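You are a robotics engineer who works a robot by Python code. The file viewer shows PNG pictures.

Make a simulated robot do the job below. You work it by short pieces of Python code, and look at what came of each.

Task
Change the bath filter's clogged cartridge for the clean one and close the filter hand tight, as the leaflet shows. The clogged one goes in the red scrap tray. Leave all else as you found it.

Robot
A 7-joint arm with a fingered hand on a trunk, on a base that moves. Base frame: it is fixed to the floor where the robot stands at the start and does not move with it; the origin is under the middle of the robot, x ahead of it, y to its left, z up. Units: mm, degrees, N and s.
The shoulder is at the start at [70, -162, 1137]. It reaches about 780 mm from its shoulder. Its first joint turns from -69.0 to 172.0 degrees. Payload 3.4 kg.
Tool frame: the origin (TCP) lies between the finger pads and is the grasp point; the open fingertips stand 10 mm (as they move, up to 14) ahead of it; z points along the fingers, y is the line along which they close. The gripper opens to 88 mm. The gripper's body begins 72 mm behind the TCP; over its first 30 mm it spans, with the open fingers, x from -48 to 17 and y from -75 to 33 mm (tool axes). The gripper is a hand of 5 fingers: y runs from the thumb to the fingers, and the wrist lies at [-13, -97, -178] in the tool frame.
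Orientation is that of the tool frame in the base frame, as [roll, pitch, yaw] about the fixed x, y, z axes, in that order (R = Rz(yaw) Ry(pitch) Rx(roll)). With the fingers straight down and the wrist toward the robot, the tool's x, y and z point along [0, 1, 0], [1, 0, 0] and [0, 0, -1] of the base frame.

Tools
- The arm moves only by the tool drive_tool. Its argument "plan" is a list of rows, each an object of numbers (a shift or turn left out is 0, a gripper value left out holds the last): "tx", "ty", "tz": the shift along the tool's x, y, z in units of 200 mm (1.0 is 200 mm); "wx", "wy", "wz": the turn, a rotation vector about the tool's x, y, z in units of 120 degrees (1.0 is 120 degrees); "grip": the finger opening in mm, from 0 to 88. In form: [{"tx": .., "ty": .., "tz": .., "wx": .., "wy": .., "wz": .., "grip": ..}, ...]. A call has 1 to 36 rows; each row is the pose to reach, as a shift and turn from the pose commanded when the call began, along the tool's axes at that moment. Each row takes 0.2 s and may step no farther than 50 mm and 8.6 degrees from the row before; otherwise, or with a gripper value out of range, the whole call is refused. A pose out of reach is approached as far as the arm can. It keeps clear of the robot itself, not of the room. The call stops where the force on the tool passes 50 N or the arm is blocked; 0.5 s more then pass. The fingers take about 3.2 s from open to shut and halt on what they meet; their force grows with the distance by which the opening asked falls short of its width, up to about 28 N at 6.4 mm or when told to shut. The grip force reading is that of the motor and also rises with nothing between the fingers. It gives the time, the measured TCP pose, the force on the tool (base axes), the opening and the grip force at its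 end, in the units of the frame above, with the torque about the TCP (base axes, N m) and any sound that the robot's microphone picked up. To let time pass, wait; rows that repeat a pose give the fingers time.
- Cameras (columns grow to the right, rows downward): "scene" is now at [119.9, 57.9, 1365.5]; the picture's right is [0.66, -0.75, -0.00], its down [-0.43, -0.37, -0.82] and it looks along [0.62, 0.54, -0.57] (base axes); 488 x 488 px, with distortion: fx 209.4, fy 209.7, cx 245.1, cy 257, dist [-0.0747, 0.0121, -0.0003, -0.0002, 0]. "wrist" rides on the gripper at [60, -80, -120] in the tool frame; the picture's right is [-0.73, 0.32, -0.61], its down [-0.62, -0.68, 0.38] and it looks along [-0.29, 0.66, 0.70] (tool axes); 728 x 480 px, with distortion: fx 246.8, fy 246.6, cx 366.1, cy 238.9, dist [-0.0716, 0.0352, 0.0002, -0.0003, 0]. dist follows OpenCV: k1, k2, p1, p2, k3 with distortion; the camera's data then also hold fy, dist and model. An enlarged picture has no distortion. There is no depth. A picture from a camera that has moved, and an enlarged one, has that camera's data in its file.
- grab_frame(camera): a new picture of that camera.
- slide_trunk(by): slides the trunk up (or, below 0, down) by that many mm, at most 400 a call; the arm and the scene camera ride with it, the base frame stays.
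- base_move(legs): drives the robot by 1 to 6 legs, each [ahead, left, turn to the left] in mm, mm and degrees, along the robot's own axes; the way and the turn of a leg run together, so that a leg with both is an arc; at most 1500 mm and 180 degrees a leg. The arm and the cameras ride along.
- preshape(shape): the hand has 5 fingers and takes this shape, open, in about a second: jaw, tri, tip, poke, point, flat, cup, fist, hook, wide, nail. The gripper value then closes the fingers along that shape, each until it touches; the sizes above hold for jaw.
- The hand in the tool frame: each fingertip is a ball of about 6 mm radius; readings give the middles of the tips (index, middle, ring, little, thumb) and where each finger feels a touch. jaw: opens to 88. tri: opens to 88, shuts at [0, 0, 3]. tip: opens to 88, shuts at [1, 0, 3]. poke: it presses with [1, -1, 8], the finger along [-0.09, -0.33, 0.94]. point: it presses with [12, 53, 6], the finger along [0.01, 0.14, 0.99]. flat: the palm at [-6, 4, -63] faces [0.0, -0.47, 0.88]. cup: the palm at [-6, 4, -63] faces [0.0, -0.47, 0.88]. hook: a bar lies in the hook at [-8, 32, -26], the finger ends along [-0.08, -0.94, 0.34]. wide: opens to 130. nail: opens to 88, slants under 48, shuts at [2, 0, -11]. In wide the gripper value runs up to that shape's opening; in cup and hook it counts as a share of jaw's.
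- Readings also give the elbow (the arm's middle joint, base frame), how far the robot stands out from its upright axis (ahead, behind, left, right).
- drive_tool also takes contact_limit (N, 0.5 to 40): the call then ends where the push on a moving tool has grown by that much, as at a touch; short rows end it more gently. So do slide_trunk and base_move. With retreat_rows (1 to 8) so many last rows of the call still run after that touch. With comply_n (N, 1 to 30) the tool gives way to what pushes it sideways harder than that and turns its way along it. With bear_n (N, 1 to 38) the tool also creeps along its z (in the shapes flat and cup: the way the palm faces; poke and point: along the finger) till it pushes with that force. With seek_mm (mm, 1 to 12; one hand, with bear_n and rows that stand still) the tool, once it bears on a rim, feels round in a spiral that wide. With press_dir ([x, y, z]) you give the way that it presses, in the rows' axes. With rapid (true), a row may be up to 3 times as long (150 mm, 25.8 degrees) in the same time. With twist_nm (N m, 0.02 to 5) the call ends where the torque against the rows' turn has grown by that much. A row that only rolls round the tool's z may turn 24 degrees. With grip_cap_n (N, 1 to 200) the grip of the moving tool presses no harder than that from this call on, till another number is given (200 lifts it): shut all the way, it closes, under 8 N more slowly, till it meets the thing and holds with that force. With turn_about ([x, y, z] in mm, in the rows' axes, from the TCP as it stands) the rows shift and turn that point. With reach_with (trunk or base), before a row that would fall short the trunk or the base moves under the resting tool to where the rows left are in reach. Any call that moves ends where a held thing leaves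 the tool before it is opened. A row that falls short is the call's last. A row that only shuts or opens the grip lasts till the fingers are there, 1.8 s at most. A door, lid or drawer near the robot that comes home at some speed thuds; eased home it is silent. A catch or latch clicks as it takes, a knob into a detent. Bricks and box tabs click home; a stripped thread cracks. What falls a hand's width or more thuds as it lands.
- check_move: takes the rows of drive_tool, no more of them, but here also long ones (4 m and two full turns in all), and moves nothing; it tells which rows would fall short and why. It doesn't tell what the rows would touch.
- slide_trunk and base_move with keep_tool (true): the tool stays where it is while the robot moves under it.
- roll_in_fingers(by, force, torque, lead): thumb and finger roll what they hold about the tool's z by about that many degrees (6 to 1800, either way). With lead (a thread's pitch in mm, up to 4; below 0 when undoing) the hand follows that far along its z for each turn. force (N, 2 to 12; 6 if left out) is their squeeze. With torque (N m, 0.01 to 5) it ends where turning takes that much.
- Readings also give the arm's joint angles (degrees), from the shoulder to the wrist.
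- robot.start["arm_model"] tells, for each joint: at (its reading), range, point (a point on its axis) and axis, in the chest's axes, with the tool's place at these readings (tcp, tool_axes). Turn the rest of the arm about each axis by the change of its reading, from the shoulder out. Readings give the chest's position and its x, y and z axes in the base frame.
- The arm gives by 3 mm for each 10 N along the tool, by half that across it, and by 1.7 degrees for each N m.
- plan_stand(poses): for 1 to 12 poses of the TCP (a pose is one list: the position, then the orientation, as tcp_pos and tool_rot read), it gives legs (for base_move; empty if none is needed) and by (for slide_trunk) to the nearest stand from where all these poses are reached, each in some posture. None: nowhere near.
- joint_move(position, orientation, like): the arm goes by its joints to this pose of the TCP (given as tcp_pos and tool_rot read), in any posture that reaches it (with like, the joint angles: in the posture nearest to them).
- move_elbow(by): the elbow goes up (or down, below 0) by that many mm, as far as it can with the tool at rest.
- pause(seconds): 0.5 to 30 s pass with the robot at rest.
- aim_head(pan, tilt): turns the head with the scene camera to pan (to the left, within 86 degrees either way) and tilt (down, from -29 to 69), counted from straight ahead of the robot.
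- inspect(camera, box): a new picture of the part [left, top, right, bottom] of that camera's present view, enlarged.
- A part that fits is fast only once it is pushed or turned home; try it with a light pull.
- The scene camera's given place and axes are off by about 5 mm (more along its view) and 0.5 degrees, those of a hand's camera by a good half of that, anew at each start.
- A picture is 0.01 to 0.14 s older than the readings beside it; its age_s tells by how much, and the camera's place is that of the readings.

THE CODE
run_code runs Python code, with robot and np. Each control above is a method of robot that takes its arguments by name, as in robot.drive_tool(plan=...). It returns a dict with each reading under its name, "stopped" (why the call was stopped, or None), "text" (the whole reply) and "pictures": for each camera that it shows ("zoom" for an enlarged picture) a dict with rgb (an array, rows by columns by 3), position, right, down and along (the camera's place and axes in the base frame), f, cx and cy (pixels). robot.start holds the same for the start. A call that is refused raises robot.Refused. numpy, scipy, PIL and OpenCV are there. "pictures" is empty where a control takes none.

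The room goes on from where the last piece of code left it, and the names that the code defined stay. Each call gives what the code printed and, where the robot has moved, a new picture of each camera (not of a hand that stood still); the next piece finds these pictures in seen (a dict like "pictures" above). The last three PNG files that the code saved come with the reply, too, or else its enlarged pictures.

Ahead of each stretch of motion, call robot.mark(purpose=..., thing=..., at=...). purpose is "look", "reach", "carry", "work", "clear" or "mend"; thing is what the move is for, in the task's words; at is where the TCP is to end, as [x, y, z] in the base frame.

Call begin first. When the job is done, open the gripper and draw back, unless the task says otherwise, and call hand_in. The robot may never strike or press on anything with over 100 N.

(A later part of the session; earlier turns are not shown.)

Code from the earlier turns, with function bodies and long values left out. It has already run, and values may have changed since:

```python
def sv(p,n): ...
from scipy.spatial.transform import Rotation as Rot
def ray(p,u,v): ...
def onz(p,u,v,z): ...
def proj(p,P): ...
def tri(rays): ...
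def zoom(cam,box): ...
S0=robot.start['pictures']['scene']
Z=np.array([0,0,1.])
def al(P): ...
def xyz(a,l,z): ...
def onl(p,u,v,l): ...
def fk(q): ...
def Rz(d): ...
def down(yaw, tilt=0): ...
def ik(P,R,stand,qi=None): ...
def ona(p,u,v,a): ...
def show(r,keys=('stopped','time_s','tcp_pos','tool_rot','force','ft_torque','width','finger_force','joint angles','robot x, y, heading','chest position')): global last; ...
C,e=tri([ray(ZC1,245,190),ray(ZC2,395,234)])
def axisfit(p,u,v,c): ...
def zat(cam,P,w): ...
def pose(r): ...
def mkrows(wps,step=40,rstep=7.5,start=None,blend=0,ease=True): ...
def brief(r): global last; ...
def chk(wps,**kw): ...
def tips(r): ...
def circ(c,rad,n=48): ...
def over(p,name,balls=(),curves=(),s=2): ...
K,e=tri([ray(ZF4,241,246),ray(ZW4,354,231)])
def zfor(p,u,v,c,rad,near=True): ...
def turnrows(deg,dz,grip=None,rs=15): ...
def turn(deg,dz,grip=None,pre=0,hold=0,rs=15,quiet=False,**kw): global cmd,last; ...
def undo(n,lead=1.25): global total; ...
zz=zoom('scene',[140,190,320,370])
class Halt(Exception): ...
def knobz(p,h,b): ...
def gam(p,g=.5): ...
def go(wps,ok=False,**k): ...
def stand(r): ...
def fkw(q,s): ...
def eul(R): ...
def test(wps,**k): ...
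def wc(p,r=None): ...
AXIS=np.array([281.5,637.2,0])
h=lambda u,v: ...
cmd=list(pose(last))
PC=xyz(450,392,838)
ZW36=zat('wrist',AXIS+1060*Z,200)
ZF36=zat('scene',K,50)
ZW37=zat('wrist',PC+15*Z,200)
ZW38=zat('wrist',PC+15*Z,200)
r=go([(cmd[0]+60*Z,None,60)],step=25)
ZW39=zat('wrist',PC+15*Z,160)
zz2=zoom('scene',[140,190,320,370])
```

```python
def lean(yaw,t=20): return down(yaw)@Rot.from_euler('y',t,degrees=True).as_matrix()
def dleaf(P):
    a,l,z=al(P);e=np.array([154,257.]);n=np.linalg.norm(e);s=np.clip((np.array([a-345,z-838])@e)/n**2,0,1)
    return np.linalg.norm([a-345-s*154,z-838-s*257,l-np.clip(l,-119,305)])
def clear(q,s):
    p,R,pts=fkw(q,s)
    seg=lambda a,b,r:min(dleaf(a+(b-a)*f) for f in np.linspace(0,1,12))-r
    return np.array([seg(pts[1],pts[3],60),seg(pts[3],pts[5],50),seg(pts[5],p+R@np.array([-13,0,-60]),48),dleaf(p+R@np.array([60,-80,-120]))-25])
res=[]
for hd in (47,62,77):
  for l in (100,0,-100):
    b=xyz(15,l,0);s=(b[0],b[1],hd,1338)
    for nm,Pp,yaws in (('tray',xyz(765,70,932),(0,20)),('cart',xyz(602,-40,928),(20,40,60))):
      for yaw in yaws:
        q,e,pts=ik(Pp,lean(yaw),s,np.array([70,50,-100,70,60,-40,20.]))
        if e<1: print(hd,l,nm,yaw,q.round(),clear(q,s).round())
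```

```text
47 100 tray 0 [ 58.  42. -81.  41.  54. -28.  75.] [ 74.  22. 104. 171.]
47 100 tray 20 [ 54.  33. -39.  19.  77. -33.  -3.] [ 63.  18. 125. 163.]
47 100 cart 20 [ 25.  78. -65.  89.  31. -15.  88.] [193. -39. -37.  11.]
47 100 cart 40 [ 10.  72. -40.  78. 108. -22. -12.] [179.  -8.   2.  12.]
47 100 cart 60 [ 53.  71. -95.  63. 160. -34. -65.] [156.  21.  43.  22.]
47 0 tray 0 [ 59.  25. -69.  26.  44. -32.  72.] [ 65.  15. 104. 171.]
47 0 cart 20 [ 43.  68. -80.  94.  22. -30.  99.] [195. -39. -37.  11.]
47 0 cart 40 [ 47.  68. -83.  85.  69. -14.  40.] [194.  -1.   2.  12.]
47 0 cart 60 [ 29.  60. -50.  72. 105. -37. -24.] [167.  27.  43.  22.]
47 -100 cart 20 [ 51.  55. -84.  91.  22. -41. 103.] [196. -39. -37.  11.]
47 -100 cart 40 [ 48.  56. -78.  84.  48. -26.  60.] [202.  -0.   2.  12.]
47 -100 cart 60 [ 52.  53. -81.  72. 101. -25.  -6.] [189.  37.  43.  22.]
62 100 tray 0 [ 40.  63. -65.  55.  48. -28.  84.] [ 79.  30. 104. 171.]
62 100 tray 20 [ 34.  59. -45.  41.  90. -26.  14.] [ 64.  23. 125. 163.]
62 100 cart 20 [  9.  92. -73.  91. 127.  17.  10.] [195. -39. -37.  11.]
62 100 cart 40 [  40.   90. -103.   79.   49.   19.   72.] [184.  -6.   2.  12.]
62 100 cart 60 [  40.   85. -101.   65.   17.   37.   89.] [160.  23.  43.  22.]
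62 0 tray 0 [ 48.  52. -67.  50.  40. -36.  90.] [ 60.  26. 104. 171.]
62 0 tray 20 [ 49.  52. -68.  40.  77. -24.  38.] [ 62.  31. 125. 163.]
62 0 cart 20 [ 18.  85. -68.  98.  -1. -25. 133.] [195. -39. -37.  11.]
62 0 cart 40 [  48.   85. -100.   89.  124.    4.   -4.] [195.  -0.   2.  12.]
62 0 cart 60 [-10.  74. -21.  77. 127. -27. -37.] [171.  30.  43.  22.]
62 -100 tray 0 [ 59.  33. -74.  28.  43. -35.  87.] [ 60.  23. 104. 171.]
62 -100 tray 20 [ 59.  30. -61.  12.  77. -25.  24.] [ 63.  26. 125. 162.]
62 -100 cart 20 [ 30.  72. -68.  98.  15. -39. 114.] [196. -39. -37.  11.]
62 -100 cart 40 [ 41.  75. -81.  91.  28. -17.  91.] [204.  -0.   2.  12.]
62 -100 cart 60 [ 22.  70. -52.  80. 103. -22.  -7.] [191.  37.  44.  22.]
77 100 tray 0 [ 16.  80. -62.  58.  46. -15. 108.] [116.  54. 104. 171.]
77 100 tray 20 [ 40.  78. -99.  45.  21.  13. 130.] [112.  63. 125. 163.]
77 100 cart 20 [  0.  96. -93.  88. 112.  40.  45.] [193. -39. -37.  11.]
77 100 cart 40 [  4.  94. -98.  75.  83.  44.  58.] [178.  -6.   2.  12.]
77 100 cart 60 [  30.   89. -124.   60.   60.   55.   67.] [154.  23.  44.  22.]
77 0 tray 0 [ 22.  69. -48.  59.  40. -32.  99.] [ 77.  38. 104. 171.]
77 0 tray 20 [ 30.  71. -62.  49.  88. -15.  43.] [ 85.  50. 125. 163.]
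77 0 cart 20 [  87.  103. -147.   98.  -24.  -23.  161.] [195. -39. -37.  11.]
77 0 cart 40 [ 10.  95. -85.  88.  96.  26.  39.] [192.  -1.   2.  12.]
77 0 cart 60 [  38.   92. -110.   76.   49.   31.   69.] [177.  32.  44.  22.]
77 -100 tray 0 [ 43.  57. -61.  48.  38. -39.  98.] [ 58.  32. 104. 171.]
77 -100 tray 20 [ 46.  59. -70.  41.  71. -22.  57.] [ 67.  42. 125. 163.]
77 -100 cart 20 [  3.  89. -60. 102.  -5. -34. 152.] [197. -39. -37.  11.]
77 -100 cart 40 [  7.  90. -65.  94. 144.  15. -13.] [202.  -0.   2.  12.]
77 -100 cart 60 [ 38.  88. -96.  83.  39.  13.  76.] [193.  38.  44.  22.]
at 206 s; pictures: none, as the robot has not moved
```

```python
print(al(onz(S0,588/2,964/2,0)),al(onz(S0,221/2,743/2,0)))
print('bench edge',al(onz(zz,*h(0,848),838)),al(onz(zz,*h(976,665),838)))
for hd,a,l in ((62,35,0),(62,35,-40),(70,35,0),(70,35,-60),(62,50,0)):
  for zc in (1338,1390):
    b=xyz(a,l,0);s=(b[0],b[1],hd,zc)
    for nm,Pp,yaws in (('tray',xyz(752,55,934),(5,25,45)),('cart',xyz(602,-40,930),(60,70))):
      for yaw in yaws:
        q,e,pts=ik(Pp,lean(yaw,15),s,np.array([70,50,-100,70,60,-40,20.]))
        if e<1: print(hd,a,l,zc,nm,yaw,q.round(),clear(q,s).round())
```

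```text
[ 350.2 -126.8    0. ] [ 353.  1099.2    0. ]
bench edge [320.9 883.2 838. ] [321.8 267.1 838. ]
62 35 0 1338 tray 5 [ 48.  59. -72.  65.  37. -40.  94.] [ 72.  40.  98. 158.]
62 35 0 1338 tray 25 [ 51.  61. -79.  59.  63. -24.  57.] [ 82.  51. 118. 148.]
62 35 0 1338 tray 45 [ 45.  56. -62.  44. 105. -30. -11.] [ 61.  44. 147. 147.]
62 35 0 1338 cart 60 [-21.  78. -17.  87. 116. -17. -24.] [186.  23.  30.  15.]
62 35 0 1338 cart 70 [-15.  76. -19.  82. 124. -28. -43.] [174.  36.  49.  21.]
62 35 0 1390 tray 5 [ 33.  47. -44.  51.  29. -38.  78.] [ 69.  28.  98. 158.]
62 35 0 1390 tray 25 [ 44.  52. -72.  43.  72. -18.  42.] [ 94.  53. 118. 148.]
62 35 0 1390 cart 60 [  46.   77. -104.   77.   32.   13.   71.] [193.  25.  30.  15.]
62 35 0 1390 cart 70 [  47.   75. -105.   71.   12.   22.   84.] [184.  41.  49.  21.]
62 35 -40 1338 tray 5 [ 41.  50. -53.  61.  31. -48.  84.] [ 45.  20.  98. 158.]
62 35 -40 1338 tray 25 [ 54.  56. -81.  56.  59. -26.  62.] [ 80.  50. 118. 148.]
62 35 -40 1338 tray 45 [ 51.  52. -70.  41. 104. -28.  -6.] [ 64.  47. 147. 147.]
62 35 -40 1338 cart 60 [ 15.  81. -56.  89. 104. -11.  -7.] [195.  26.  30.  15.]
62 35 -40 1338 cart 70 [  1.  75. -33.  84. 115. -25. -31.] [182.  40.  49.  21.]
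62 35 -40 1390 tray 5 [ 42.  44. -57.  47.  30. -38.  84.] [ 74.  35.  98. 158.]
62 35 -40 1390 tray 25 [ 49.  47. -77.  40.  69. -19.  47.] [ 91.  53. 118. 148.]
62 35 -40 1390 cart 60 [ 41.  74. -94.  79.   8.   6.  94.] [197.  26.  30.  15.]
62 35 -40 1390 cart 70 [  52.   72. -107.   73.    9.   17.   89.] [190.  43.  49.  21.]
70 35 0 1338 tray 5 [ 31.  68. -57.  69.  37. -39.  96.] [ 78.  45.  98. 158.]
70 35 0 1338 tray 25 [ 38.  71. -70.  62.  62. -20.  62.] [ 93.  58. 118. 148.]
70 35 0 1338 tray 45 [ 28.  64. -44.  48. 105. -29. -11.] [ 63.  46. 147. 147.]
70 35 0 1338 cart 60 [  44.   92. -104.   88.   43.   14.   64.] [194.  25.  30.  15.]
70 35 0 1390 tray 5 [ 30.  60. -58.  56.  34. -32.  95.] [ 96.  49.  98. 158.]
70 35 0 1390 tray 25 [ 37.  62. -72.  49.  73. -14.  49.] [108.  63. 118. 148.]
70 35 0 1390 tray 45 [ 30.  50. -24.  26.  98. -36. -32.] [ 73.  47. 147. 147.]
70 35 0 1390 cart 60 [  38.   83. -106.   78.   57.   20.   52.] [194.  26.  30.  15.]
70 35 0 1390 cart 70 [ 30.  82. -95.  71.  31.  26.  69.] [185.  42.  49.  21.]
70 35 -60 1338 tray 5 [ 41.  61. -63.  64.  35. -44.  96.] [ 68.  41.  98. 158.]
70 35 -60 1338 tray 25 [ 45.  64. -71.  59.  56. -26.  66.] [ 83.  54. 118. 148.]
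70 35 -60 1338 tray 45 [ 42.  60. -62.  46. 102. -26.  -2.] [ 69.  52. 147. 147.]
70 35 -60 1338 cart 60 [  48.   88. -102.   91.   45.    4.   63.] [200.  28.  30.  15.]
70 35 -60 1338 cart 70 [-31.  76.  -5.  86. 120. -22. -34.] [186.  42.  49.  21.]
70 35 -60 1390 tray 5 [ 36.  52. -55.  51.  31. -38.  91.] [ 79.  42.  98. 158.]
70 35 -60 1390 tray 25 [ 40.  55. -66.  45.  62. -20.  54.] [ 92.  56. 118. 148.]
70 35 -60 1390 tray 45 [ 38.  42. -18.  21.  82. -36. -29.] [ 72.  47. 147. 147.]
70 35 -60 1390 cart 60 [ 30.  80. -88.  81.  56.   8.  50.] [200.  27.  30.  15.]
70 35 -60 1390 cart 70 [ 28.  78. -84.  75.  13.  16.  85.] [193.  43.  49.  21.]
62 50 0 1338 tray 5 [ 37.  59. -56.  70.  32. -46.  91.] [ 57.  32.  98. 158.]
62 50 0 1338 tray 25 [ 44.  63. -69.  65.  54. -27.  63.] [ 79.  50. 118. 148.]
62 50 0 1338 tray 45 [ 46.  60. -69.  52. 104. -25.  -3.] [ 73.  56. 147. 147.]
62 50 0 1338 cart 60 [  65.   86. -119.   91.   15.    6.   88.] [195.  26.  30.  15.]
62 50 0 1338 cart 70 [ 33.  85. -83.  86. 164. -17. -71.] [187.  42.  49.  21.]
62 50 0 1390 tray 5 [ 38.  53. -62.  58.  30. -37.  93.] [ 83.  45.  98. 158.]
62 50 0 1390 tray 25 [ 42.  55. -72.  52.  59. -19.  57.] [ 96.  59. 118. 148.]
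62 50 0 1390 tray 45 [ 39.  48. -52.  34. 107. -29. -23.] [ 77.  54. 147. 147.]
62 50 0 1390 cart 60 [  45.   78. -104.   81.   45.   11.   58.] [197.  27.  30.  15.]
62 50 0 1390 cart 70 [ 34.  77. -89.  76.   4.  18.  88.] [188.  42.  49.  21.]
at 206 s; pictures: none, as the robot has not moved
```

```python
LE=18
def tcp_for(G,R): return G-R@np.array([0,-1.0,3])
Rg=lean(30,LE);G=AXIS+970*Z;Pg=tcp_for(G,Rg)
robot.mark(purpose='reach',thing='clogged cartridge',at=list(Pg))
cmd=list(pose(last))
r=go([(PC+240*Z,lean(22,8),80),(Pg+110*Z,Rg,80),(Pg+35*Z,Rg,80)],blend=22,step=32)
ZW40=zat('wrist',AXIS+1000*Z,260);sv(ZW40,'a.png')
ZF40=zat('scene',K-40*Z,70);sv(ZF40,'b.png')
```

```text
time_s: 209.1 | tcp_pos: [281.4, 636.1, 1008.3] | tool_rot: [179.8, -17.6, 120.1] | force: [-0.2, 0.0, 0.4] | ft_torque: [0.02, 0.03, -0.01] | width: 80.2 | finger_force: 0.1 | shape: tri | fingertips: [[7.6, 45.4, 2.6], [-6.7, 46.0, 4.9], [-21.5, -5.9, -47.5], [-31.0, -7.4, -51.9], [0.4, -46.7, 1.6]] | joint angles: [77.9, 46.2, -111.7, 117.5, 27.0, -42.9, 94.0] | joints allow a turn about the tool's z of: [150.0, -360.0]
err [-1.4 -0.8  0.4]
at 209 s; pictures: scene, wrist, a.png, b.png
```

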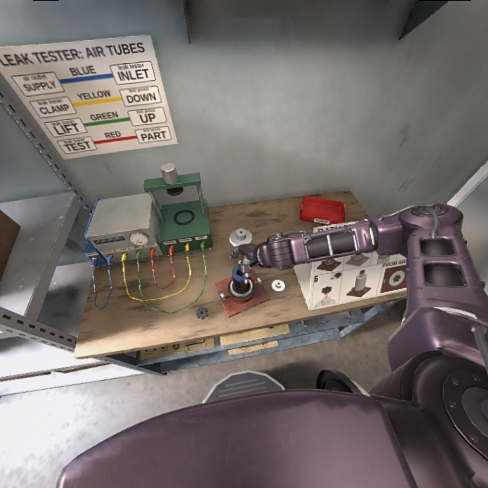

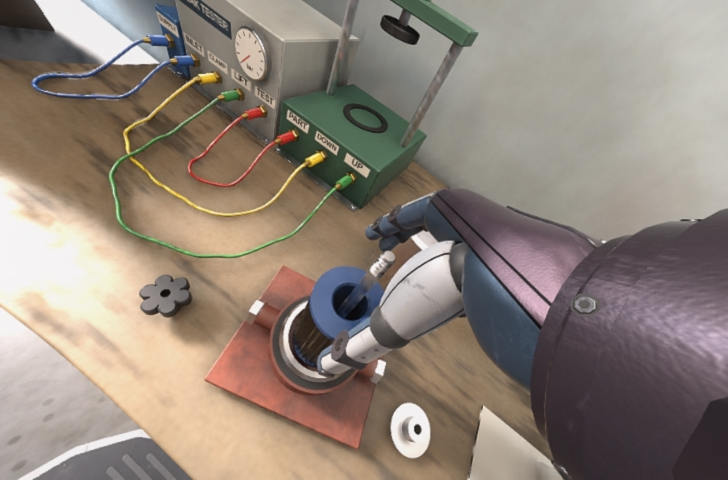

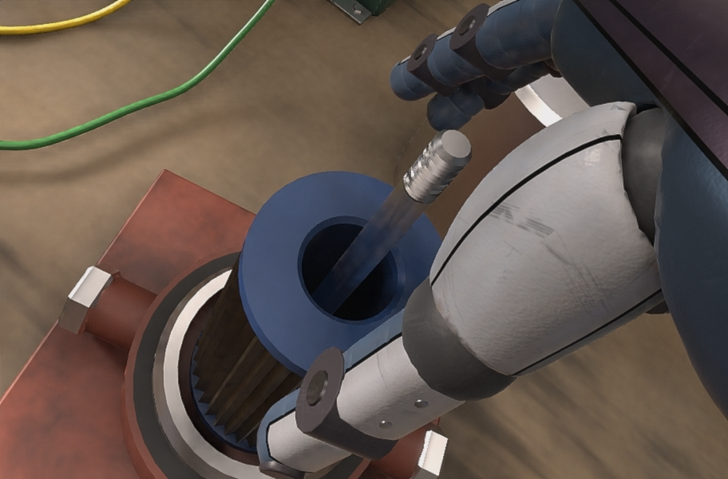

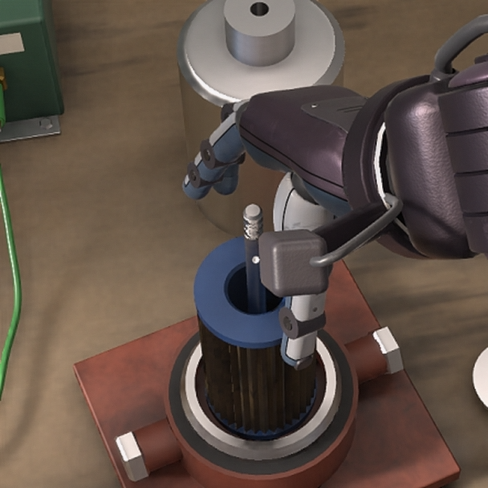

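```python
print(onz(wc(ZW40),457,143,1046.5),onz(wc(ZW40),351,270,984.5))
r=go([(Pg+np.array([.8,.5,0]),Rg,76)],step=8,contact_limit=4)
r=go([(cmd[0],None,0)],hold=3,grip_cap_n=14)
ZW41=zat('wrist',AXIS+980*Z,260);sv(ZW41,'a.png');r41=last;OLDPOSE=[cmd[0].copy(),cmd[1].copy()]
robot.mark(purpose='carry',thing='clogged cartridge',at=list(xyz(752,55,932)))
r=go([(cmd[0]+30*Z,None,0)],step=4,hold=2,contact_limit=8,ok=True)
ZW42=zat('wrist',AXIS+1010*Z,260);sv(ZW42,'b.png')
sv(zat('scene',K-60*Z,70),'c.png')
```

```text
[ 281.2  636.7 1046.5] [280.4 636.  984.5]
time_s: 210.9 | tcp_pos: [283.5, 637.7, 972.9] | tool_rot: [179.8, -17.6, 120.0] | force: [1.1, -0.1, -1.2] | ft_torque: [0.01, 0.0, 0.02] | width: 74.5 | finger_force: 0.2 | shape: tri | fingertips: [[6.9, 44.0, 2.5], [-7.0, 43.6, 3.1], [-20.7, -5.8, -46.5], [-31.0, -7.4, -51.9], [0.1, -45.6, 2.8]] | joint angles: [72.2, 44.6, -110.8, 112.4, 22.4, -40.3, 94.6] | joints allow a turn about the tool's z of: [160.0, -340.0]
err [-0.1  0.3  0. ]
time_s: 213.3 | tcp_pos: [283.5, 637.8, 972.6] | tool_rot: [179.8, -17.6, 120.0] | force: [0.1, -0.4, 0.5] | mean force: [-0.07, -0.08, 0.05] | ft_torque: [0.02, -0.02, -0.03] | width: 48.2 | finger_force: 14.3 | shape: tri | fingertips: [[7.2, 28.1, 4.3], [-6.6, 28.0, 2.6], [-20.9, -5.8, -53.3], [-30.1, -6.2, -58.2], [-0.2, -33.9, 2.9]] | touch: [[6.1, 25.1, 2.8], [-6.5, 24.4, 3.0], -, -, [-0.3, -29.4, 1.4]] | joint angles: [72.1, 44.5, -110.7, 112.4, 22.2, -40.3, 94.7] | joints allow a turn about the tool's z of: [160.0, -340.0]
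err [-0.1  0.4 -0.3]
time_s: 215.7 | tcp_pos: [282.5, 635.8, 1003.0] | tool_rot: [179.8, -17.6, 120.1] | force: [-0.4, 0.2, -0.8] | mean force: [0.02, -0.58, -1.4] | ft_torque: [0.02, -0.02, 0.02] | width: 48.2 | finger_force: 14.2 | shape: tri | fingertips: [[7.2, 28.1, 4.3], [-6.6, 28.0, 2.6], [-21.2, -3.8, -54.8], [-30.4, -5.8, -59.2], [-0.2, -33.9, 2.9]] | touch: [[6.8, 25.1, 2.6], [-6.3, 25.4, 4.8], -, -, [-0.2, -30.0, 2.3]] | joint angles: [77.4, 45.9, -111.8, 116.6, 26.5, -42.3, 94.1] | joints allow a turn about the tool's z of: [150.0, -360.0]
err [-1.1 -1.6  0.1]
at 216 s; pictures: scene, wrist, a.png, b.png, c.png
```

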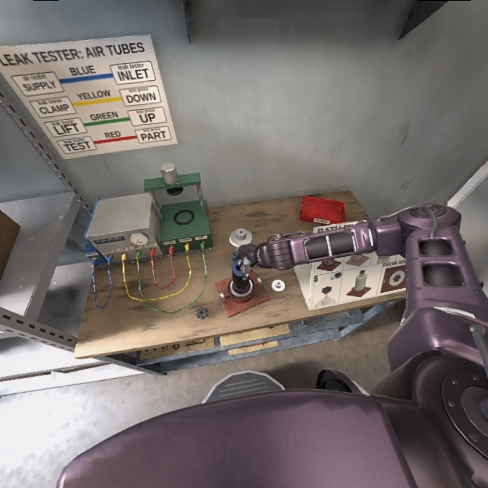

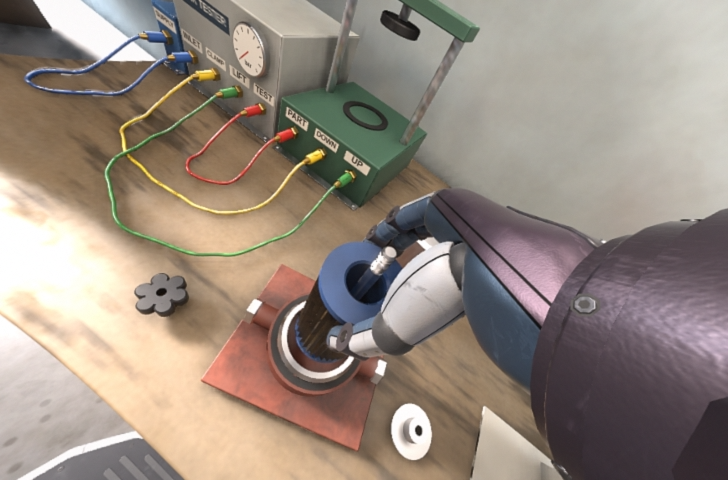

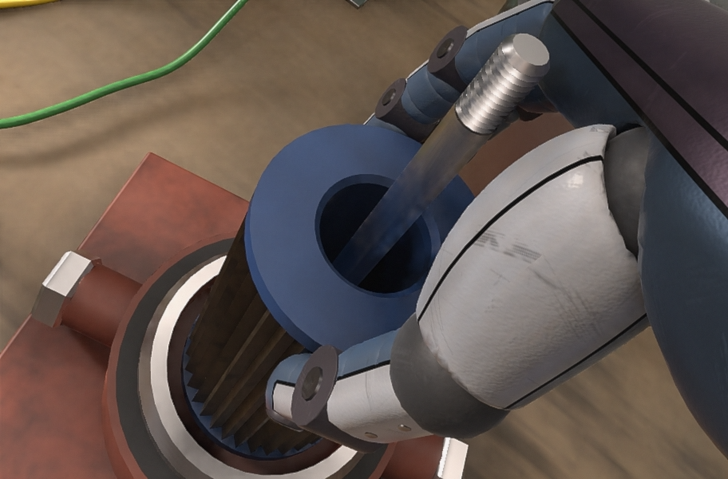

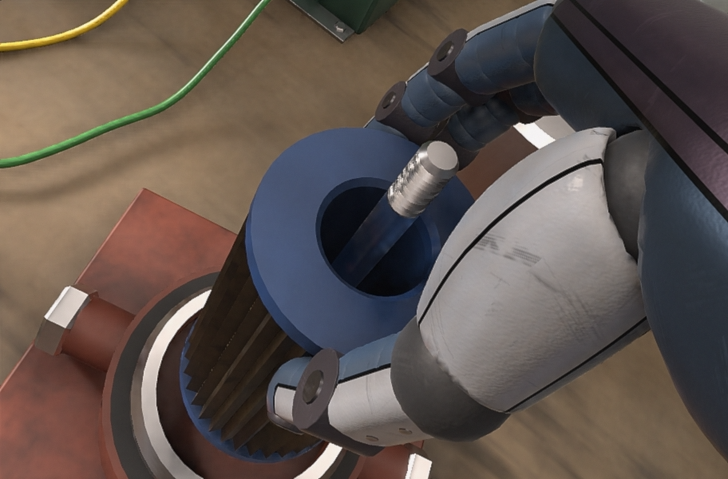

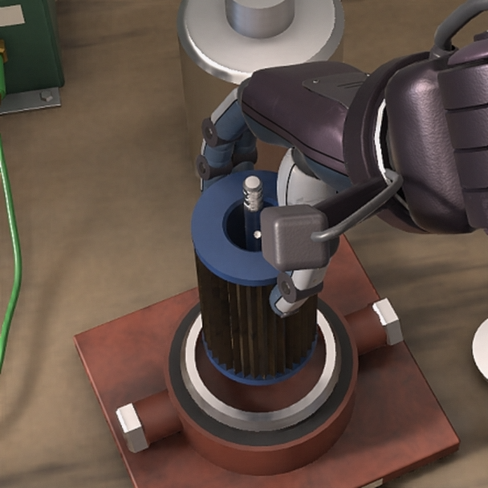

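```python
P=OLDPOSE[0]
r=go([(P+190*Z,None,0),(P+260*Z+xyz(20,-15,0),lean(18,LE),0)],step=24,blend=10)
ZF43=zat('scene',K-90*Z,70);sv(ZF43,'a.png')
def leg_to(a,l,hd):
    x,y,h,_=stand(last);d=Rz(-h)@(xyz(a,l,0)-np.array([x,y,0]));t=hd-h
    v=Rz(-t/2)@d/np.sinc(np.radians(t)/2/np.pi);return [float(v[0]),float(v[1]),float(t)]
HOME=stand(last);lg=leg_to(45,-25,55);print(HOME,lg)
assert r['width']>44
r=robot.base_move(legs=[lg]);brief(r);cmd=list(pose(r));print(al(np.r_[stand(r)[:2],0]),stand(r))
r=robot.aim_head(pan=-38,tilt=46);brief(r);cmd=list(pose(r))
```

```text
time_s: 218.3 | tcp_pos: [306.3, 628.2, 1232.8] | tool_rot: [179.9, -18.1, 108.1] | force: [0.2, 0.0, -1.3] | ft_torque: [-0.02, 0.0, 0.0] | width: 47.9 | finger_force: 14.3 | shape: tri | fingertips: [[7.2, 28.1, 4.3], [-6.6, 28.0, 2.6], [-21.2, -3.8, -54.8], [-30.4, -5.8, -59.2], [-0.2, -33.9, 2.9]] | touch: [[6.4, 25.8, 2.8], [-6.4, 25.2, 3.5], -, -, [-0.7, -30.3, 2.2]] | joint angles: [113.0, 49.5, -105.2, 125.7, 68.5, -59.7, 89.4] | joints allow a turn about the tool's z of: [110.0, -120.0]
err [-0.8 -0.6 -0.1]
(-166.6, 560.0, np.float64(16.403443858680266), 1341.7) [-160.0406912408721, -601.5174615766429, 38.59655614131974]
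time_s: 222.2 | tcp_pos: [375.2, 350.5, 1234.0] | tool_rot: [179.9, -18.1, 147.2] | force: [0.5, -1.1, -1.2] | ft_torque: [-0.02, 0.0, -0.01] | width: 47.9 | finger_force: 14.4 | shape: tri | fingertips: [[7.2, 28.1, 4.3], [-6.6, 28.0, 2.6], [-21.2, -3.8, -54.8], [-30.4, -5.8, -59.2], [-0.2, -33.9, 2.9]] | touch: [[6.6, 24.8, 2.8], [-7.7, 25.2, 4.5], -, -, [-0.6, -30.3, 1.8]] | joint angles: [113.0, 49.3, -105.2, 125.6, 68.4, -59.8, 89.5]
[ 49.  -16.6   0. ] (51.7, -1.7, np.float64(55.56938142447191), 1339.9)
time_s: 223.6 | tcp_pos: [377.1, 350.0, 1234.3] | tool_rot: [-180.0, -18.1, 147.2] | force: [0.9, -1.1, -1.0] | ft_torque: [-0.01, 0.0, 0.01] | width: 47.9 | finger_force: 14.0 | shape: tri | fingertips: [[7.2, 28.1, 4.3], [-6.6, 28.0, 2.6], [-21.2, -3.8, -54.8], [-30.4, -5.8, -59.2], [-0.2, -33.9, 2.9]] | touch: [[7.1, 25.2, 2.7], [-6.7, 25.0, 3.8], -, -, [-1.3, -30.5, 2.1]] | joint angles: [113.0, 49.4, -105.2, 125.6, 68.4, -59.7, 89.5]
at 224 s; pictures: scene, wrist, a.png
```

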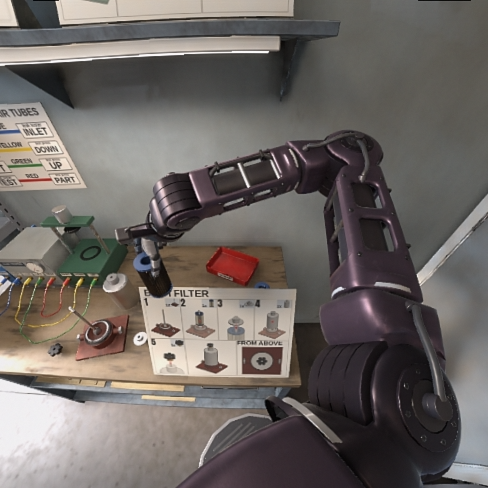

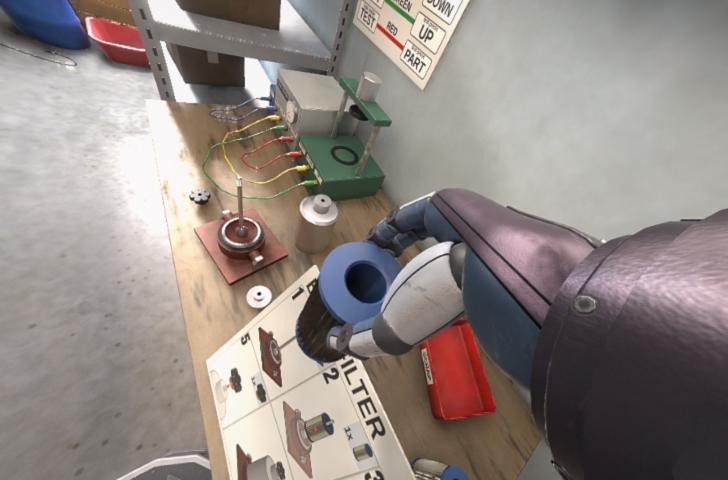

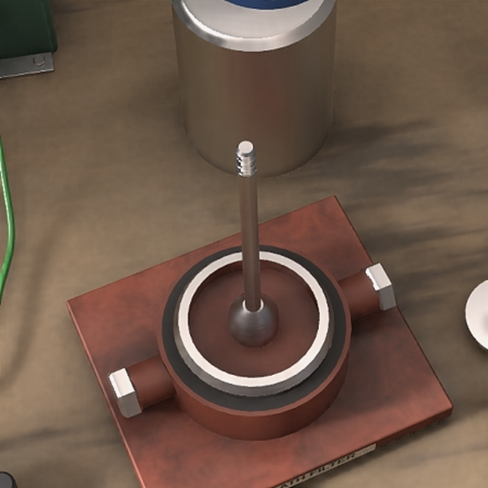

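```python
ZT=zoom('scene',[190,230,310,350]);PT_=xyz(755,58,840)
over(ZT,'a.png',curves=[circ(PT_,28),np.array([xyz(499,302,1095),xyz(499,-119,1095),xyz(345,-119,838)]),np.array([xyz(762,196,878),xyz(882,140,878),xyz(801,-39,878),xyz(680,19,878),xyz(762,196,878)]),circ(C,28)])
st=stand(last)
for yaw in (15,25,35):
    Rt=lean(yaw,LE);Pt=tcp_for(PT_+86*Z,Rt)
    q,e,pts=ik(Pt,Rt,st,np.array([60,50,-90,60,60,-30,50.]));print(yaw,q.round(),round(e,1),clear(q,st).round())
    print(test([(xyz(640,95,1225),lean(yaw+8,LE),0),(Pt+190*Z,Rt,0),(Pt,Rt,0)],blend=40))
```

```text
15 [ 50.  50. -72.  59.  42. -33.  78.] 0.0 [ 62.  34. 110. 156.]
(16, 'every row is in reach')
25 [ 56.  51. -84.  55.  62. -23.  58.] 0.0 [ 74.  47. 123. 153.]
(16, 'every row is in reach')
35 [ 57.  49. -85.  48.  95. -20.  19.] 0.0 [ 72.  50. 138. 153.]
(16, 'every row is in reach')
at 224 s; pictures: scene, wrist, a.png
```

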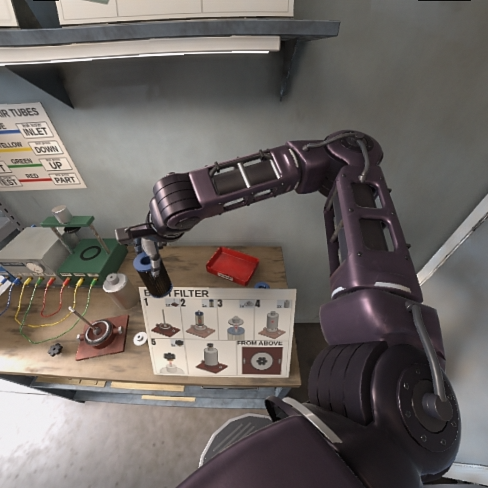

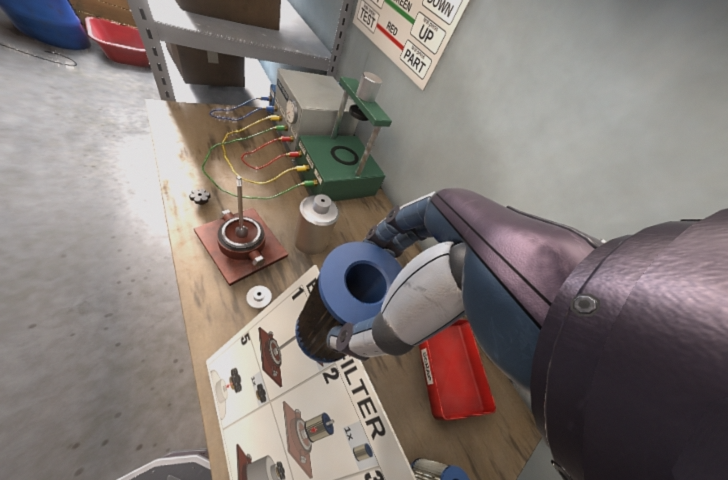

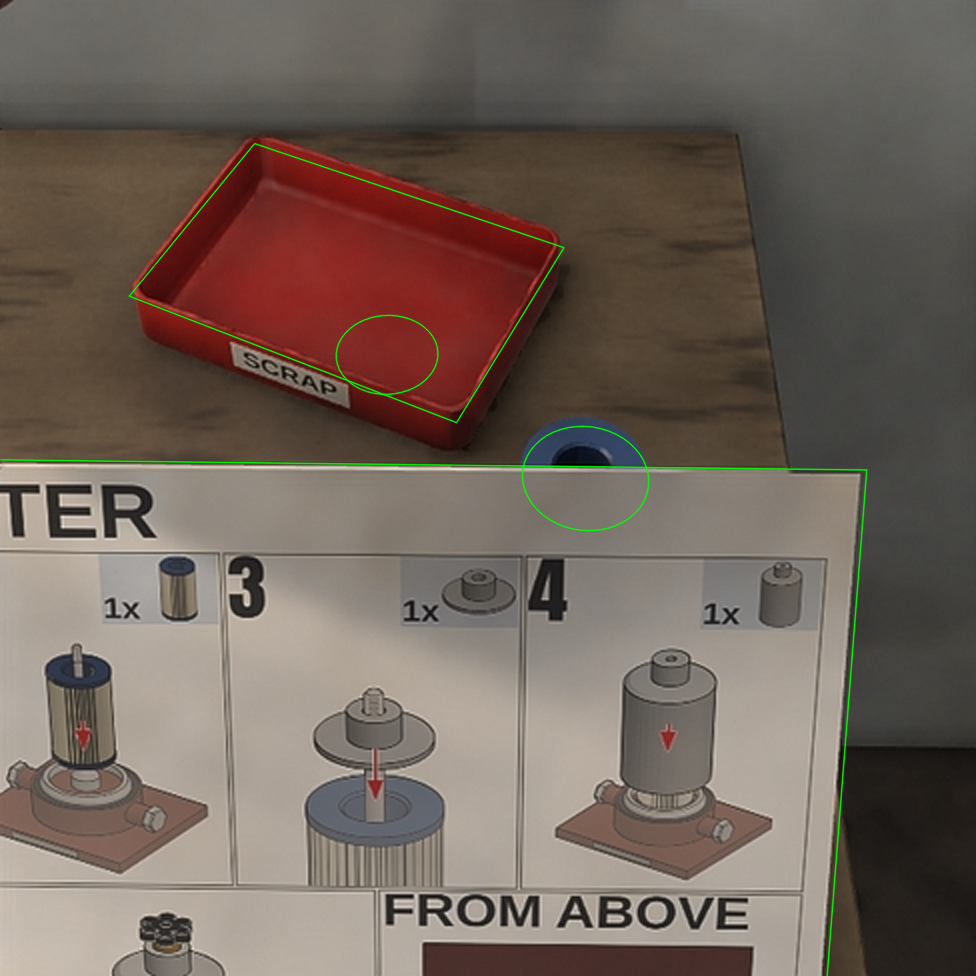

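```python
PT_=xyz(762,62,841);Rt=lean(22,LE);Pt=tcp_for(PT_+86*Z,Rt)
robot.mark(purpose='carry',thing='clogged cartridge',at=list(Pt))
r=go([(xyz(640,100,1225),lean(32,LE),0),(Pt+190*Z,Rt,0),(Pt+55*Z,Rt,0)],blend=40,step=36)
st=stand(r);print(clear(np.array(r['joint angles']),st),al(np.array(r['elbow'])))
over(zat('wrist',PT_+40*Z,300),'a.png',curves=[circ(PT_,28)],s=1)
```

```text
time_s: 227.6 | tcp_pos: [714.0, 279.2, 986.2] | tool_rot: [179.9, -18.0, 111.9] | force: [-0.4, -0.1, -1.3] | ft_torque: [-0.02, -0.02, 0.03] | width: 47.9 | finger_force: 13.7 | shape: tri | fingertips: [[7.2, 28.1, 4.3], [-6.6, 28.0, 2.6], [-21.2, -3.8, -54.8], [-30.4, -5.8, -59.2], [-0.2, -33.9, 2.9]] | touch: [[7.4, 25.0, 3.4], [-6.2, 25.3, 4.3], -, -, [-1.2, -29.8, 1.8]] | joint angles: [79.2, 54.1, -115.2, 65.2, 60.4, -22.4, 81.2] | joints allow a turn about the tool's z of: [70.0, -10.0]
err [1.2 0.1 1.3]
[142.1 105.8 135.  159.8] [ 501.6 -162.1 1294.4]
at 228 s; pictures: scene, wrist, a.png
```

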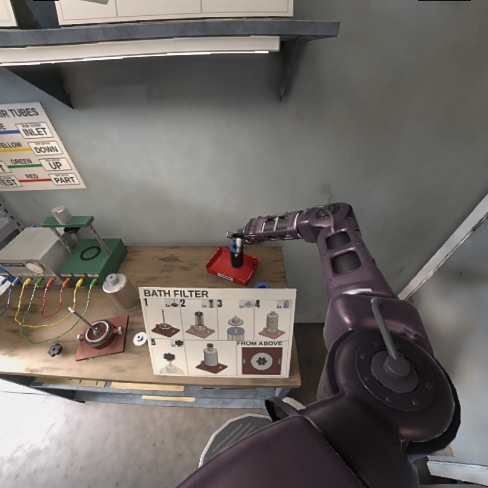

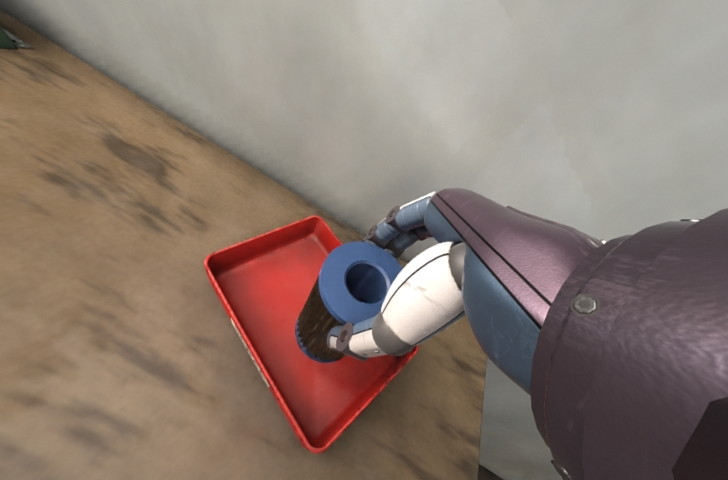

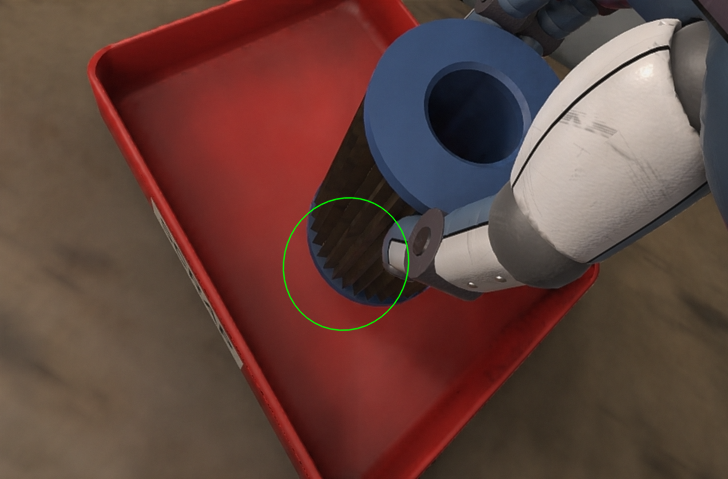

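```python
r=go([(Pt+14*Z,None,0)],step=18)
r=go([(Pt-10*Z,None,0)],step=2.5,contact_limit=3,ok=True)
over(zat('wrist',PT_+40*Z,300),'a.png',curves=[circ(PT_,28)],s=1)
Cc=xyz(606,-38,940)
Rc=lean(72,LE);Pc=tcp_for(Cc-14*Z,Rc)
P=cmd[0]
for yaw in (62,72,80):
    Rc=lean(yaw,LE);Pc=tcp_for(Cc-14*Z,Rc)
    print(yaw,test([(P+50*Z,None,80),(P+xyz(-50,-40,90),lean(45,LE),80),(Pc+80*Z,Rc,80),(Pc,Rc,80)],blend=20))
```

```text
time_s: 229.0 | tcp_pos: [713.3, 280.1, 943.8] | tool_rot: [179.8, -18.0, 111.9] | force: [-0.3, 0.3, -1.5] | ft_torque: [0.01, 0.0, 0.0] | width: 47.9 | finger_force: 14.3 | shape: tri | fingertips: [[7.2, 28.1, 4.3], [-6.6, 28.0, 2.6], [-21.2, -3.8, -54.8], [-30.4, -5.8, -59.2], [-0.2, -33.9, 2.9]] | touch: [[7.9, 25.3, 2.7], [-6.4, 25.4, 3.7], -, -, [-0.6, -29.3, 1.4]] | joint angles: [72.3, 49.7, -113.7, 57.3, 59.6, -17.3, 82.1] | joints allow a turn about the tool's z of: [60.0, -40.0]
err [ 0.5  1.  -0.1]
time_s: 231.1 | tcp_pos: [713.0, 278.8, 932.5] | tool_rot: [179.8, -18.0, 111.9] | force: [-0.4, 0.2, -0.4] | ft_torque: [-0.02, -0.05, -0.02] | width: 47.8 | finger_force: 14.3 | shape: tri | fingertips: [[7.4, 28.1, 3.3], [-8.3, 29.3, 2.8], [-21.2, -3.8, -54.8], [-30.4, -5.8, -59.2], [2.0, -33.6, 3.2]] | touch: [[7.8, 24.1, 3.2], [-7.4, 24.0, 3.0], -, -, [1.3, -31.2, 2.6]] | joint angles: [70.4, 48.4, -113.4, 54.7, 60.1, -15.9, 81.7] | joints allow a turn about the tool's z of: [60.0, 0.0] | stopped in row 8: the force on the tool changed by as much as was asked; the commanded pose now lies on the row's line, as far along as the tool got
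resync; stopped: stopped in row 8: the force on the tool changed by as much as was asked; the commanded pose now lies on the row's line, as far along as the tool got [ 0.2 -0.3 12.6]
62 (11, 'every row is in reach')
72 (11, 'every row is in reach')
80 (13, 'every row is in reach')
at 231 s; pictures: scene, wrist, a.png
```

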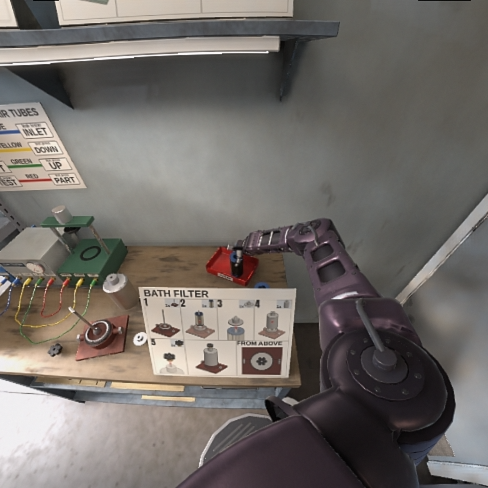

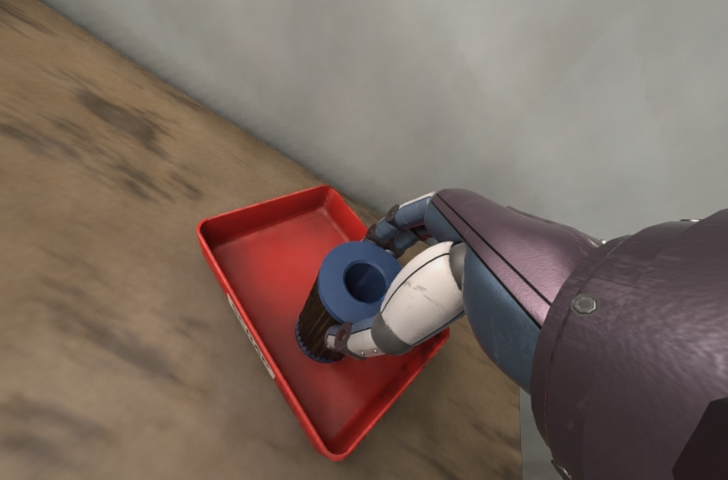

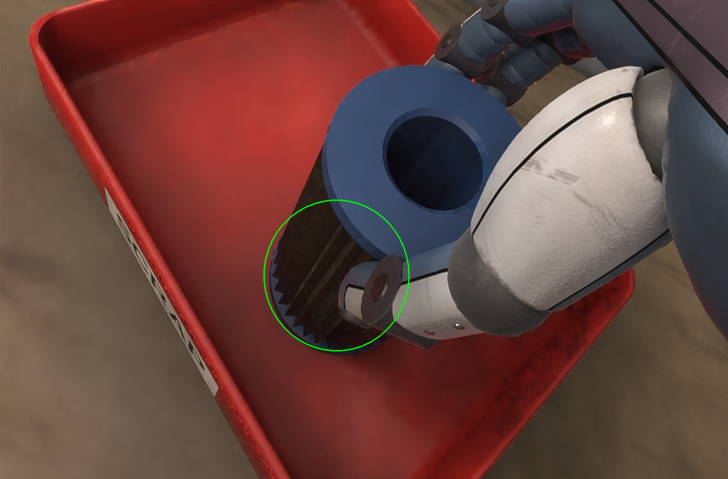

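```python
def asif(P,R,frm,to):
    Rr=Rz(to[2]-frm[2]);return Rr@(P-np.array([frm[0],frm[1],0]))+np.array([to[0],to[1],0]),Rr@R
st=stand(last);Rc=lean(78,LE);Pc=tcp_for(Cc-14*Z,Rc)
w1=[(P+55*Z,None,80),(P+xyz(-50,-40,85),lean(50,LE),80),(Pc+75*Z,Rc,80),(Pc+42*Z,Rc,80)]
Ph,Rh=asif(OLDPOSE[0],OLDPOSE[1],HOME,st)
t=test(w1+[(Pc,Rc,80),(Pc+300*Z,Rc,0),(Ph+260*Z,Rh,0),(Ph,Rh,0)],blend=20,step=48,rstep=8.4);print(t)
assert t[1].startswith('every')
robot.mark(purpose='clear',thing='clogged cartridge',at=list(P+55*Z))
r=go([(P,None,78)])
robot.mark(purpose='reach',thing='clean cartridge',at=list(Pc))
r=go(w1,blend=18,step=28)
st=stand(r);print(clear(np.array(r['joint angles']),st),al(np.array(r['elbow'])))
ZW44=zat('wrist',Cc,260);over(wc(ZW44),'a.png',curves=[circ(Cc,27.7)],s=1)
sv(zoom('scene',[190,200,350,360]),'b.png')
```

```text
(29, 'every row is in reach')
time_s: 232.4 | tcp_pos: [712.9, 278.9, 932.7] | tool_rot: [179.8, -18.0, 111.9] | force: [0.9, -0.1, -1.2] | mean force: [0.08, -0.04, -0.18] | ft_torque: [0.04, -0.02, -0.02] | width: 80.0 | finger_force: 0.1 | shape: tri | fingertips: [[7.2, 45.7, 4.0], [-6.7, 44.9, 3.1], [-21.1, -4.3, -49.2], [-30.9, -6.4, -53.6], [-0.1, -46.0, 3.3]] | joint angles: [70.4, 48.4, -113.4, 54.7, 60.2, -15.9, 81.6] | joints allow a turn about the tool's z of: [60.0, 0.0]
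err [-0.1  0.1  0.2]
time_s: 236.1 | tcp_pos: [591.6, 140.4, 969.9] | tool_rot: [-179.9, -18.3, 168.0] | force: [0.9, 0.1, -0.7] | ft_torque: [-0.01, -0.01, -0.02] | width: 80.3 | finger_force: 0.1 | shape: tri | fingertips: [[7.2, 45.7, 4.0], [-6.3, 46.0, 2.6], [-21.1, -5.9, -45.3], [-31.7, -6.2, -53.1], [-1.1, -46.7, 2.3]] | joint angles: [58.8, 77.7, -95.6, 82.7, 140.4, -30.7, -51.6] | joints allow a turn about the tool's z of: [10.0, -50.0]
err [-0.6  0.8 -1. ]
[199.3  77.6  76.9  27.7] [ 451.  -278.6 1290.8]
at 236 s; pictures: scene, wrist, a.png, b.png
```

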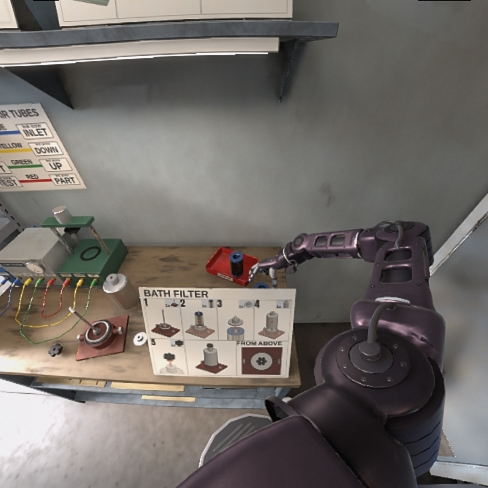

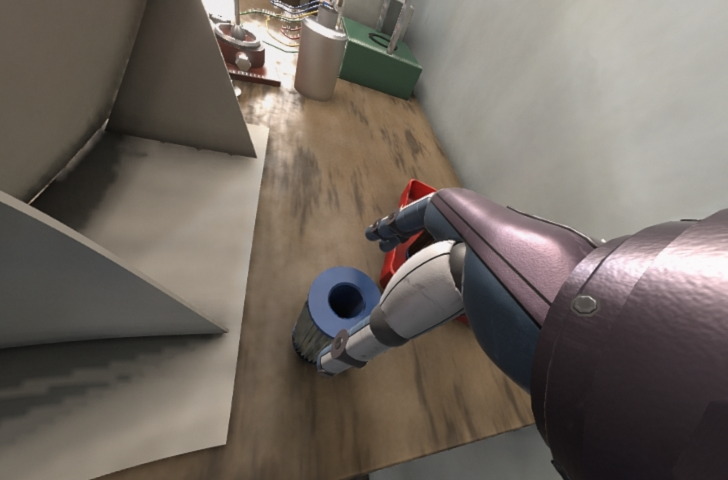

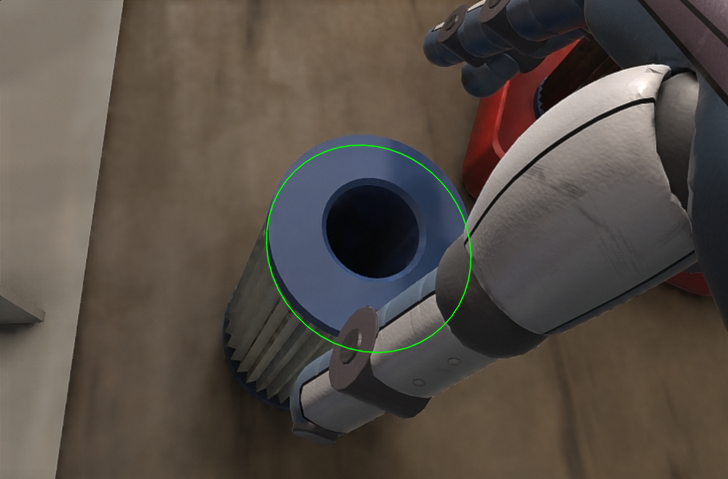

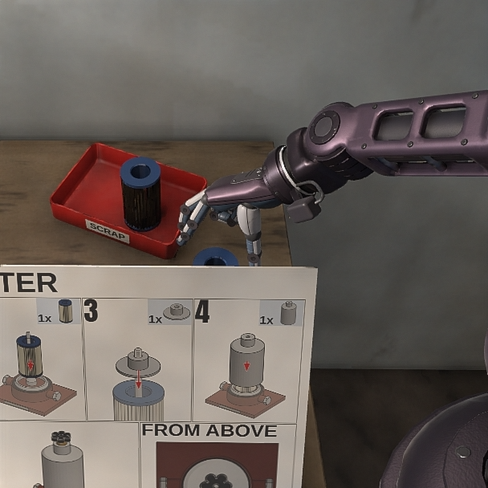

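```python
p=wc(ZW44)
for z in (938,940,942):
    c=onz(p,374,229,z);print(c,[round(float(np.linalg.norm(onz(p,u,v,z)-c)),1) for u,v in [(360,136),(273,215),(320,316)]])
c=onz(ZW40,351,270,984.5);print([round(float(np.linalg.norm(onz(ZW40,u,v,984.5)-c)),1) for u,v in [(335,171),(244,255),(300,361)]])
Cc=onz(p,374,229,940);Pc=tcp_for(Cc-14*Z,Rc)+Rc@np.array([0,.8,0]);cmd=list(pose(last))
robot.mark(purpose='reach',thing='clean cartridge',at=list(Pc))
r=go([(Pc+28*Z,Rc,78),(Pc,Rc,76)],step=9,contact_limit=3)
r=go([(cmd[0],None,0)],hold=3,grip_cap_n=14)
ZW45=zat('wrist',Cc-4*Z,260);sv(ZW45,'a.png')
```

```text
[591.3 142.5 938. ] [28.0, 27.0, 26.9]
[590.8 141.6 940. ] [27.7, 26.6, 26.5]
[590.4 140.6 942. ] [27.4, 26.3, 26.2]
[28.2, 27.1, 25.8]
time_s: 238.2 | tcp_pos: [592.0, 142.6, 928.3] | tool_rot: [179.7, -17.9, 168.1] | force: [-0.6, 0.7, -0.2] | ft_torque: [0.04, -0.01, 0.01] | width: 78.0 | finger_force: 0.0 | shape: tri | fingertips: [[7.7, 40.8, 5.0], [-7.4, 44.4, 3.7], [-20.7, -6.2, -47.3], [-31.3, -7.6, -51.7], [0.2, -43.4, 2.7]] | joint angles: [50.9, 72.4, -91.9, 75.6, 147.2, -29.3, -60.7] | joints allow a turn about the tool's z of: [10.0, -50.0]
err [-0.1 -0.5 -0.6]
time_s: 240.3 | tcp_pos: [591.8, 142.7, 928.3] | tool_rot: [179.7, -17.9, 168.1] | force: [-0.7, 0.7, 0.8] | mean force: [0.04, -0.01, 0.2] | ft_torque: [0.02, 0.0, 0.0] | width: 54.5 | finger_force: 14.3 | shape: tri | fingertips: [[6.3, 36.1, 5.2], [-8.2, 31.2, 3.2], [-20.5, -6.7, -52.1], [-30.1, -5.4, -57.1], [1.4, -28.6, 3.3]] | touch: [[7.5, 30.7, -9.6], [-6.2, 29.7, 2.7], -, -, [0.6, -25.0, 3.3]] | joint angles: [50.9, 72.4, -91.9, 75.7, 147.2, -29.2, -60.7] | joints allow a turn about the tool's z of: [10.0, -50.0]
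err [-0.3 -0.4 -0.6]
at 240 s; pictures: scene, wrist, a.png
```

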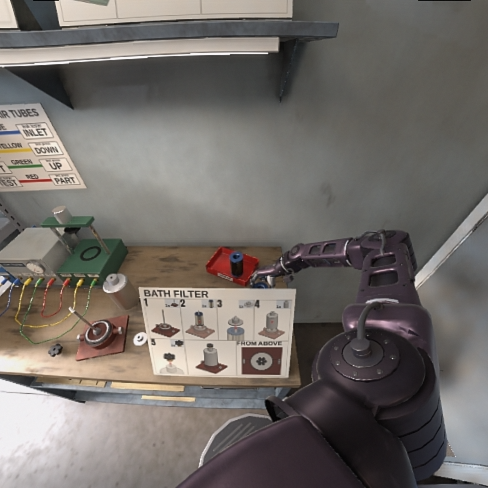

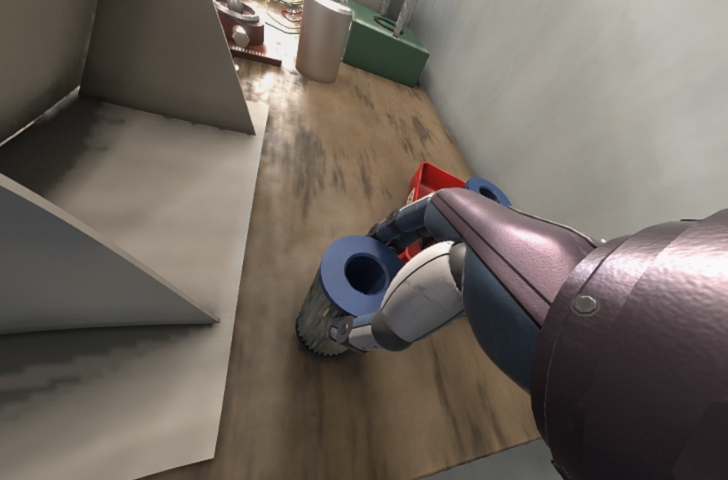

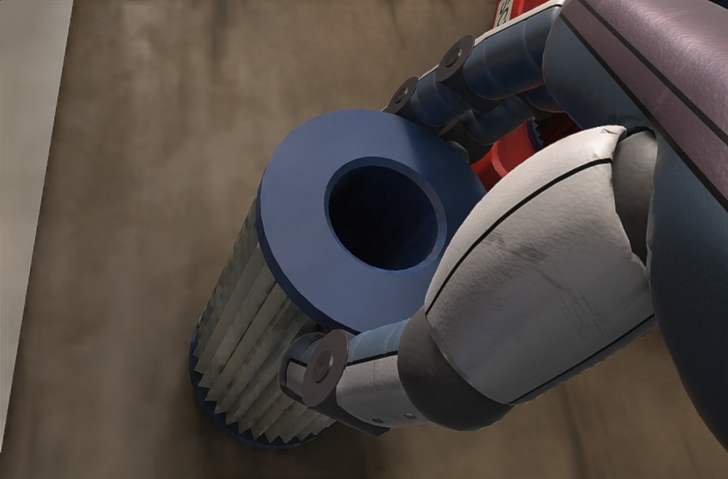

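```python
r45=last
robot.mark(purpose='carry',thing='clean cartridge',at=list(OLDPOSE[0]))
r=go([(cmd[0]+20*Z,None,0)],step=7,hold=1)
ZW46=zat('wrist',Cc+16*Z,260);sv(ZW46,'a.png')
```

```text
time_s: 241.4 | tcp_pos: [593.2, 143.1, 949.3] | tool_rot: [179.7, -17.8, 168.0] | force: [-1.3, -0.5, -0.4] | ft_torque: [-0.01, 0.0, -0.01] | width: 52.9 | finger_force: 13.8 | shape: tri | fingertips: [[6.3, 36.1, 5.2], [-7.3, 31.8, 3.2], [-20.7, -4.8, -54.5], [-31.3, -4.4, -59.3], [-1.0, -29.7, 2.8]] | touch: [-, [-5.7, 29.3, 2.6], -, -, [-1.3, -26.4, 3.1]] | joint angles: [54.2, 75.1, -92.9, 79.5, 143.0, -29.5, -55.5] | joints allow a turn about the tool's z of: [10.0, -50.0]
err [ 1.1 -0.   0.4]
at 241 s; pictures: scene, wrist, a.png
```

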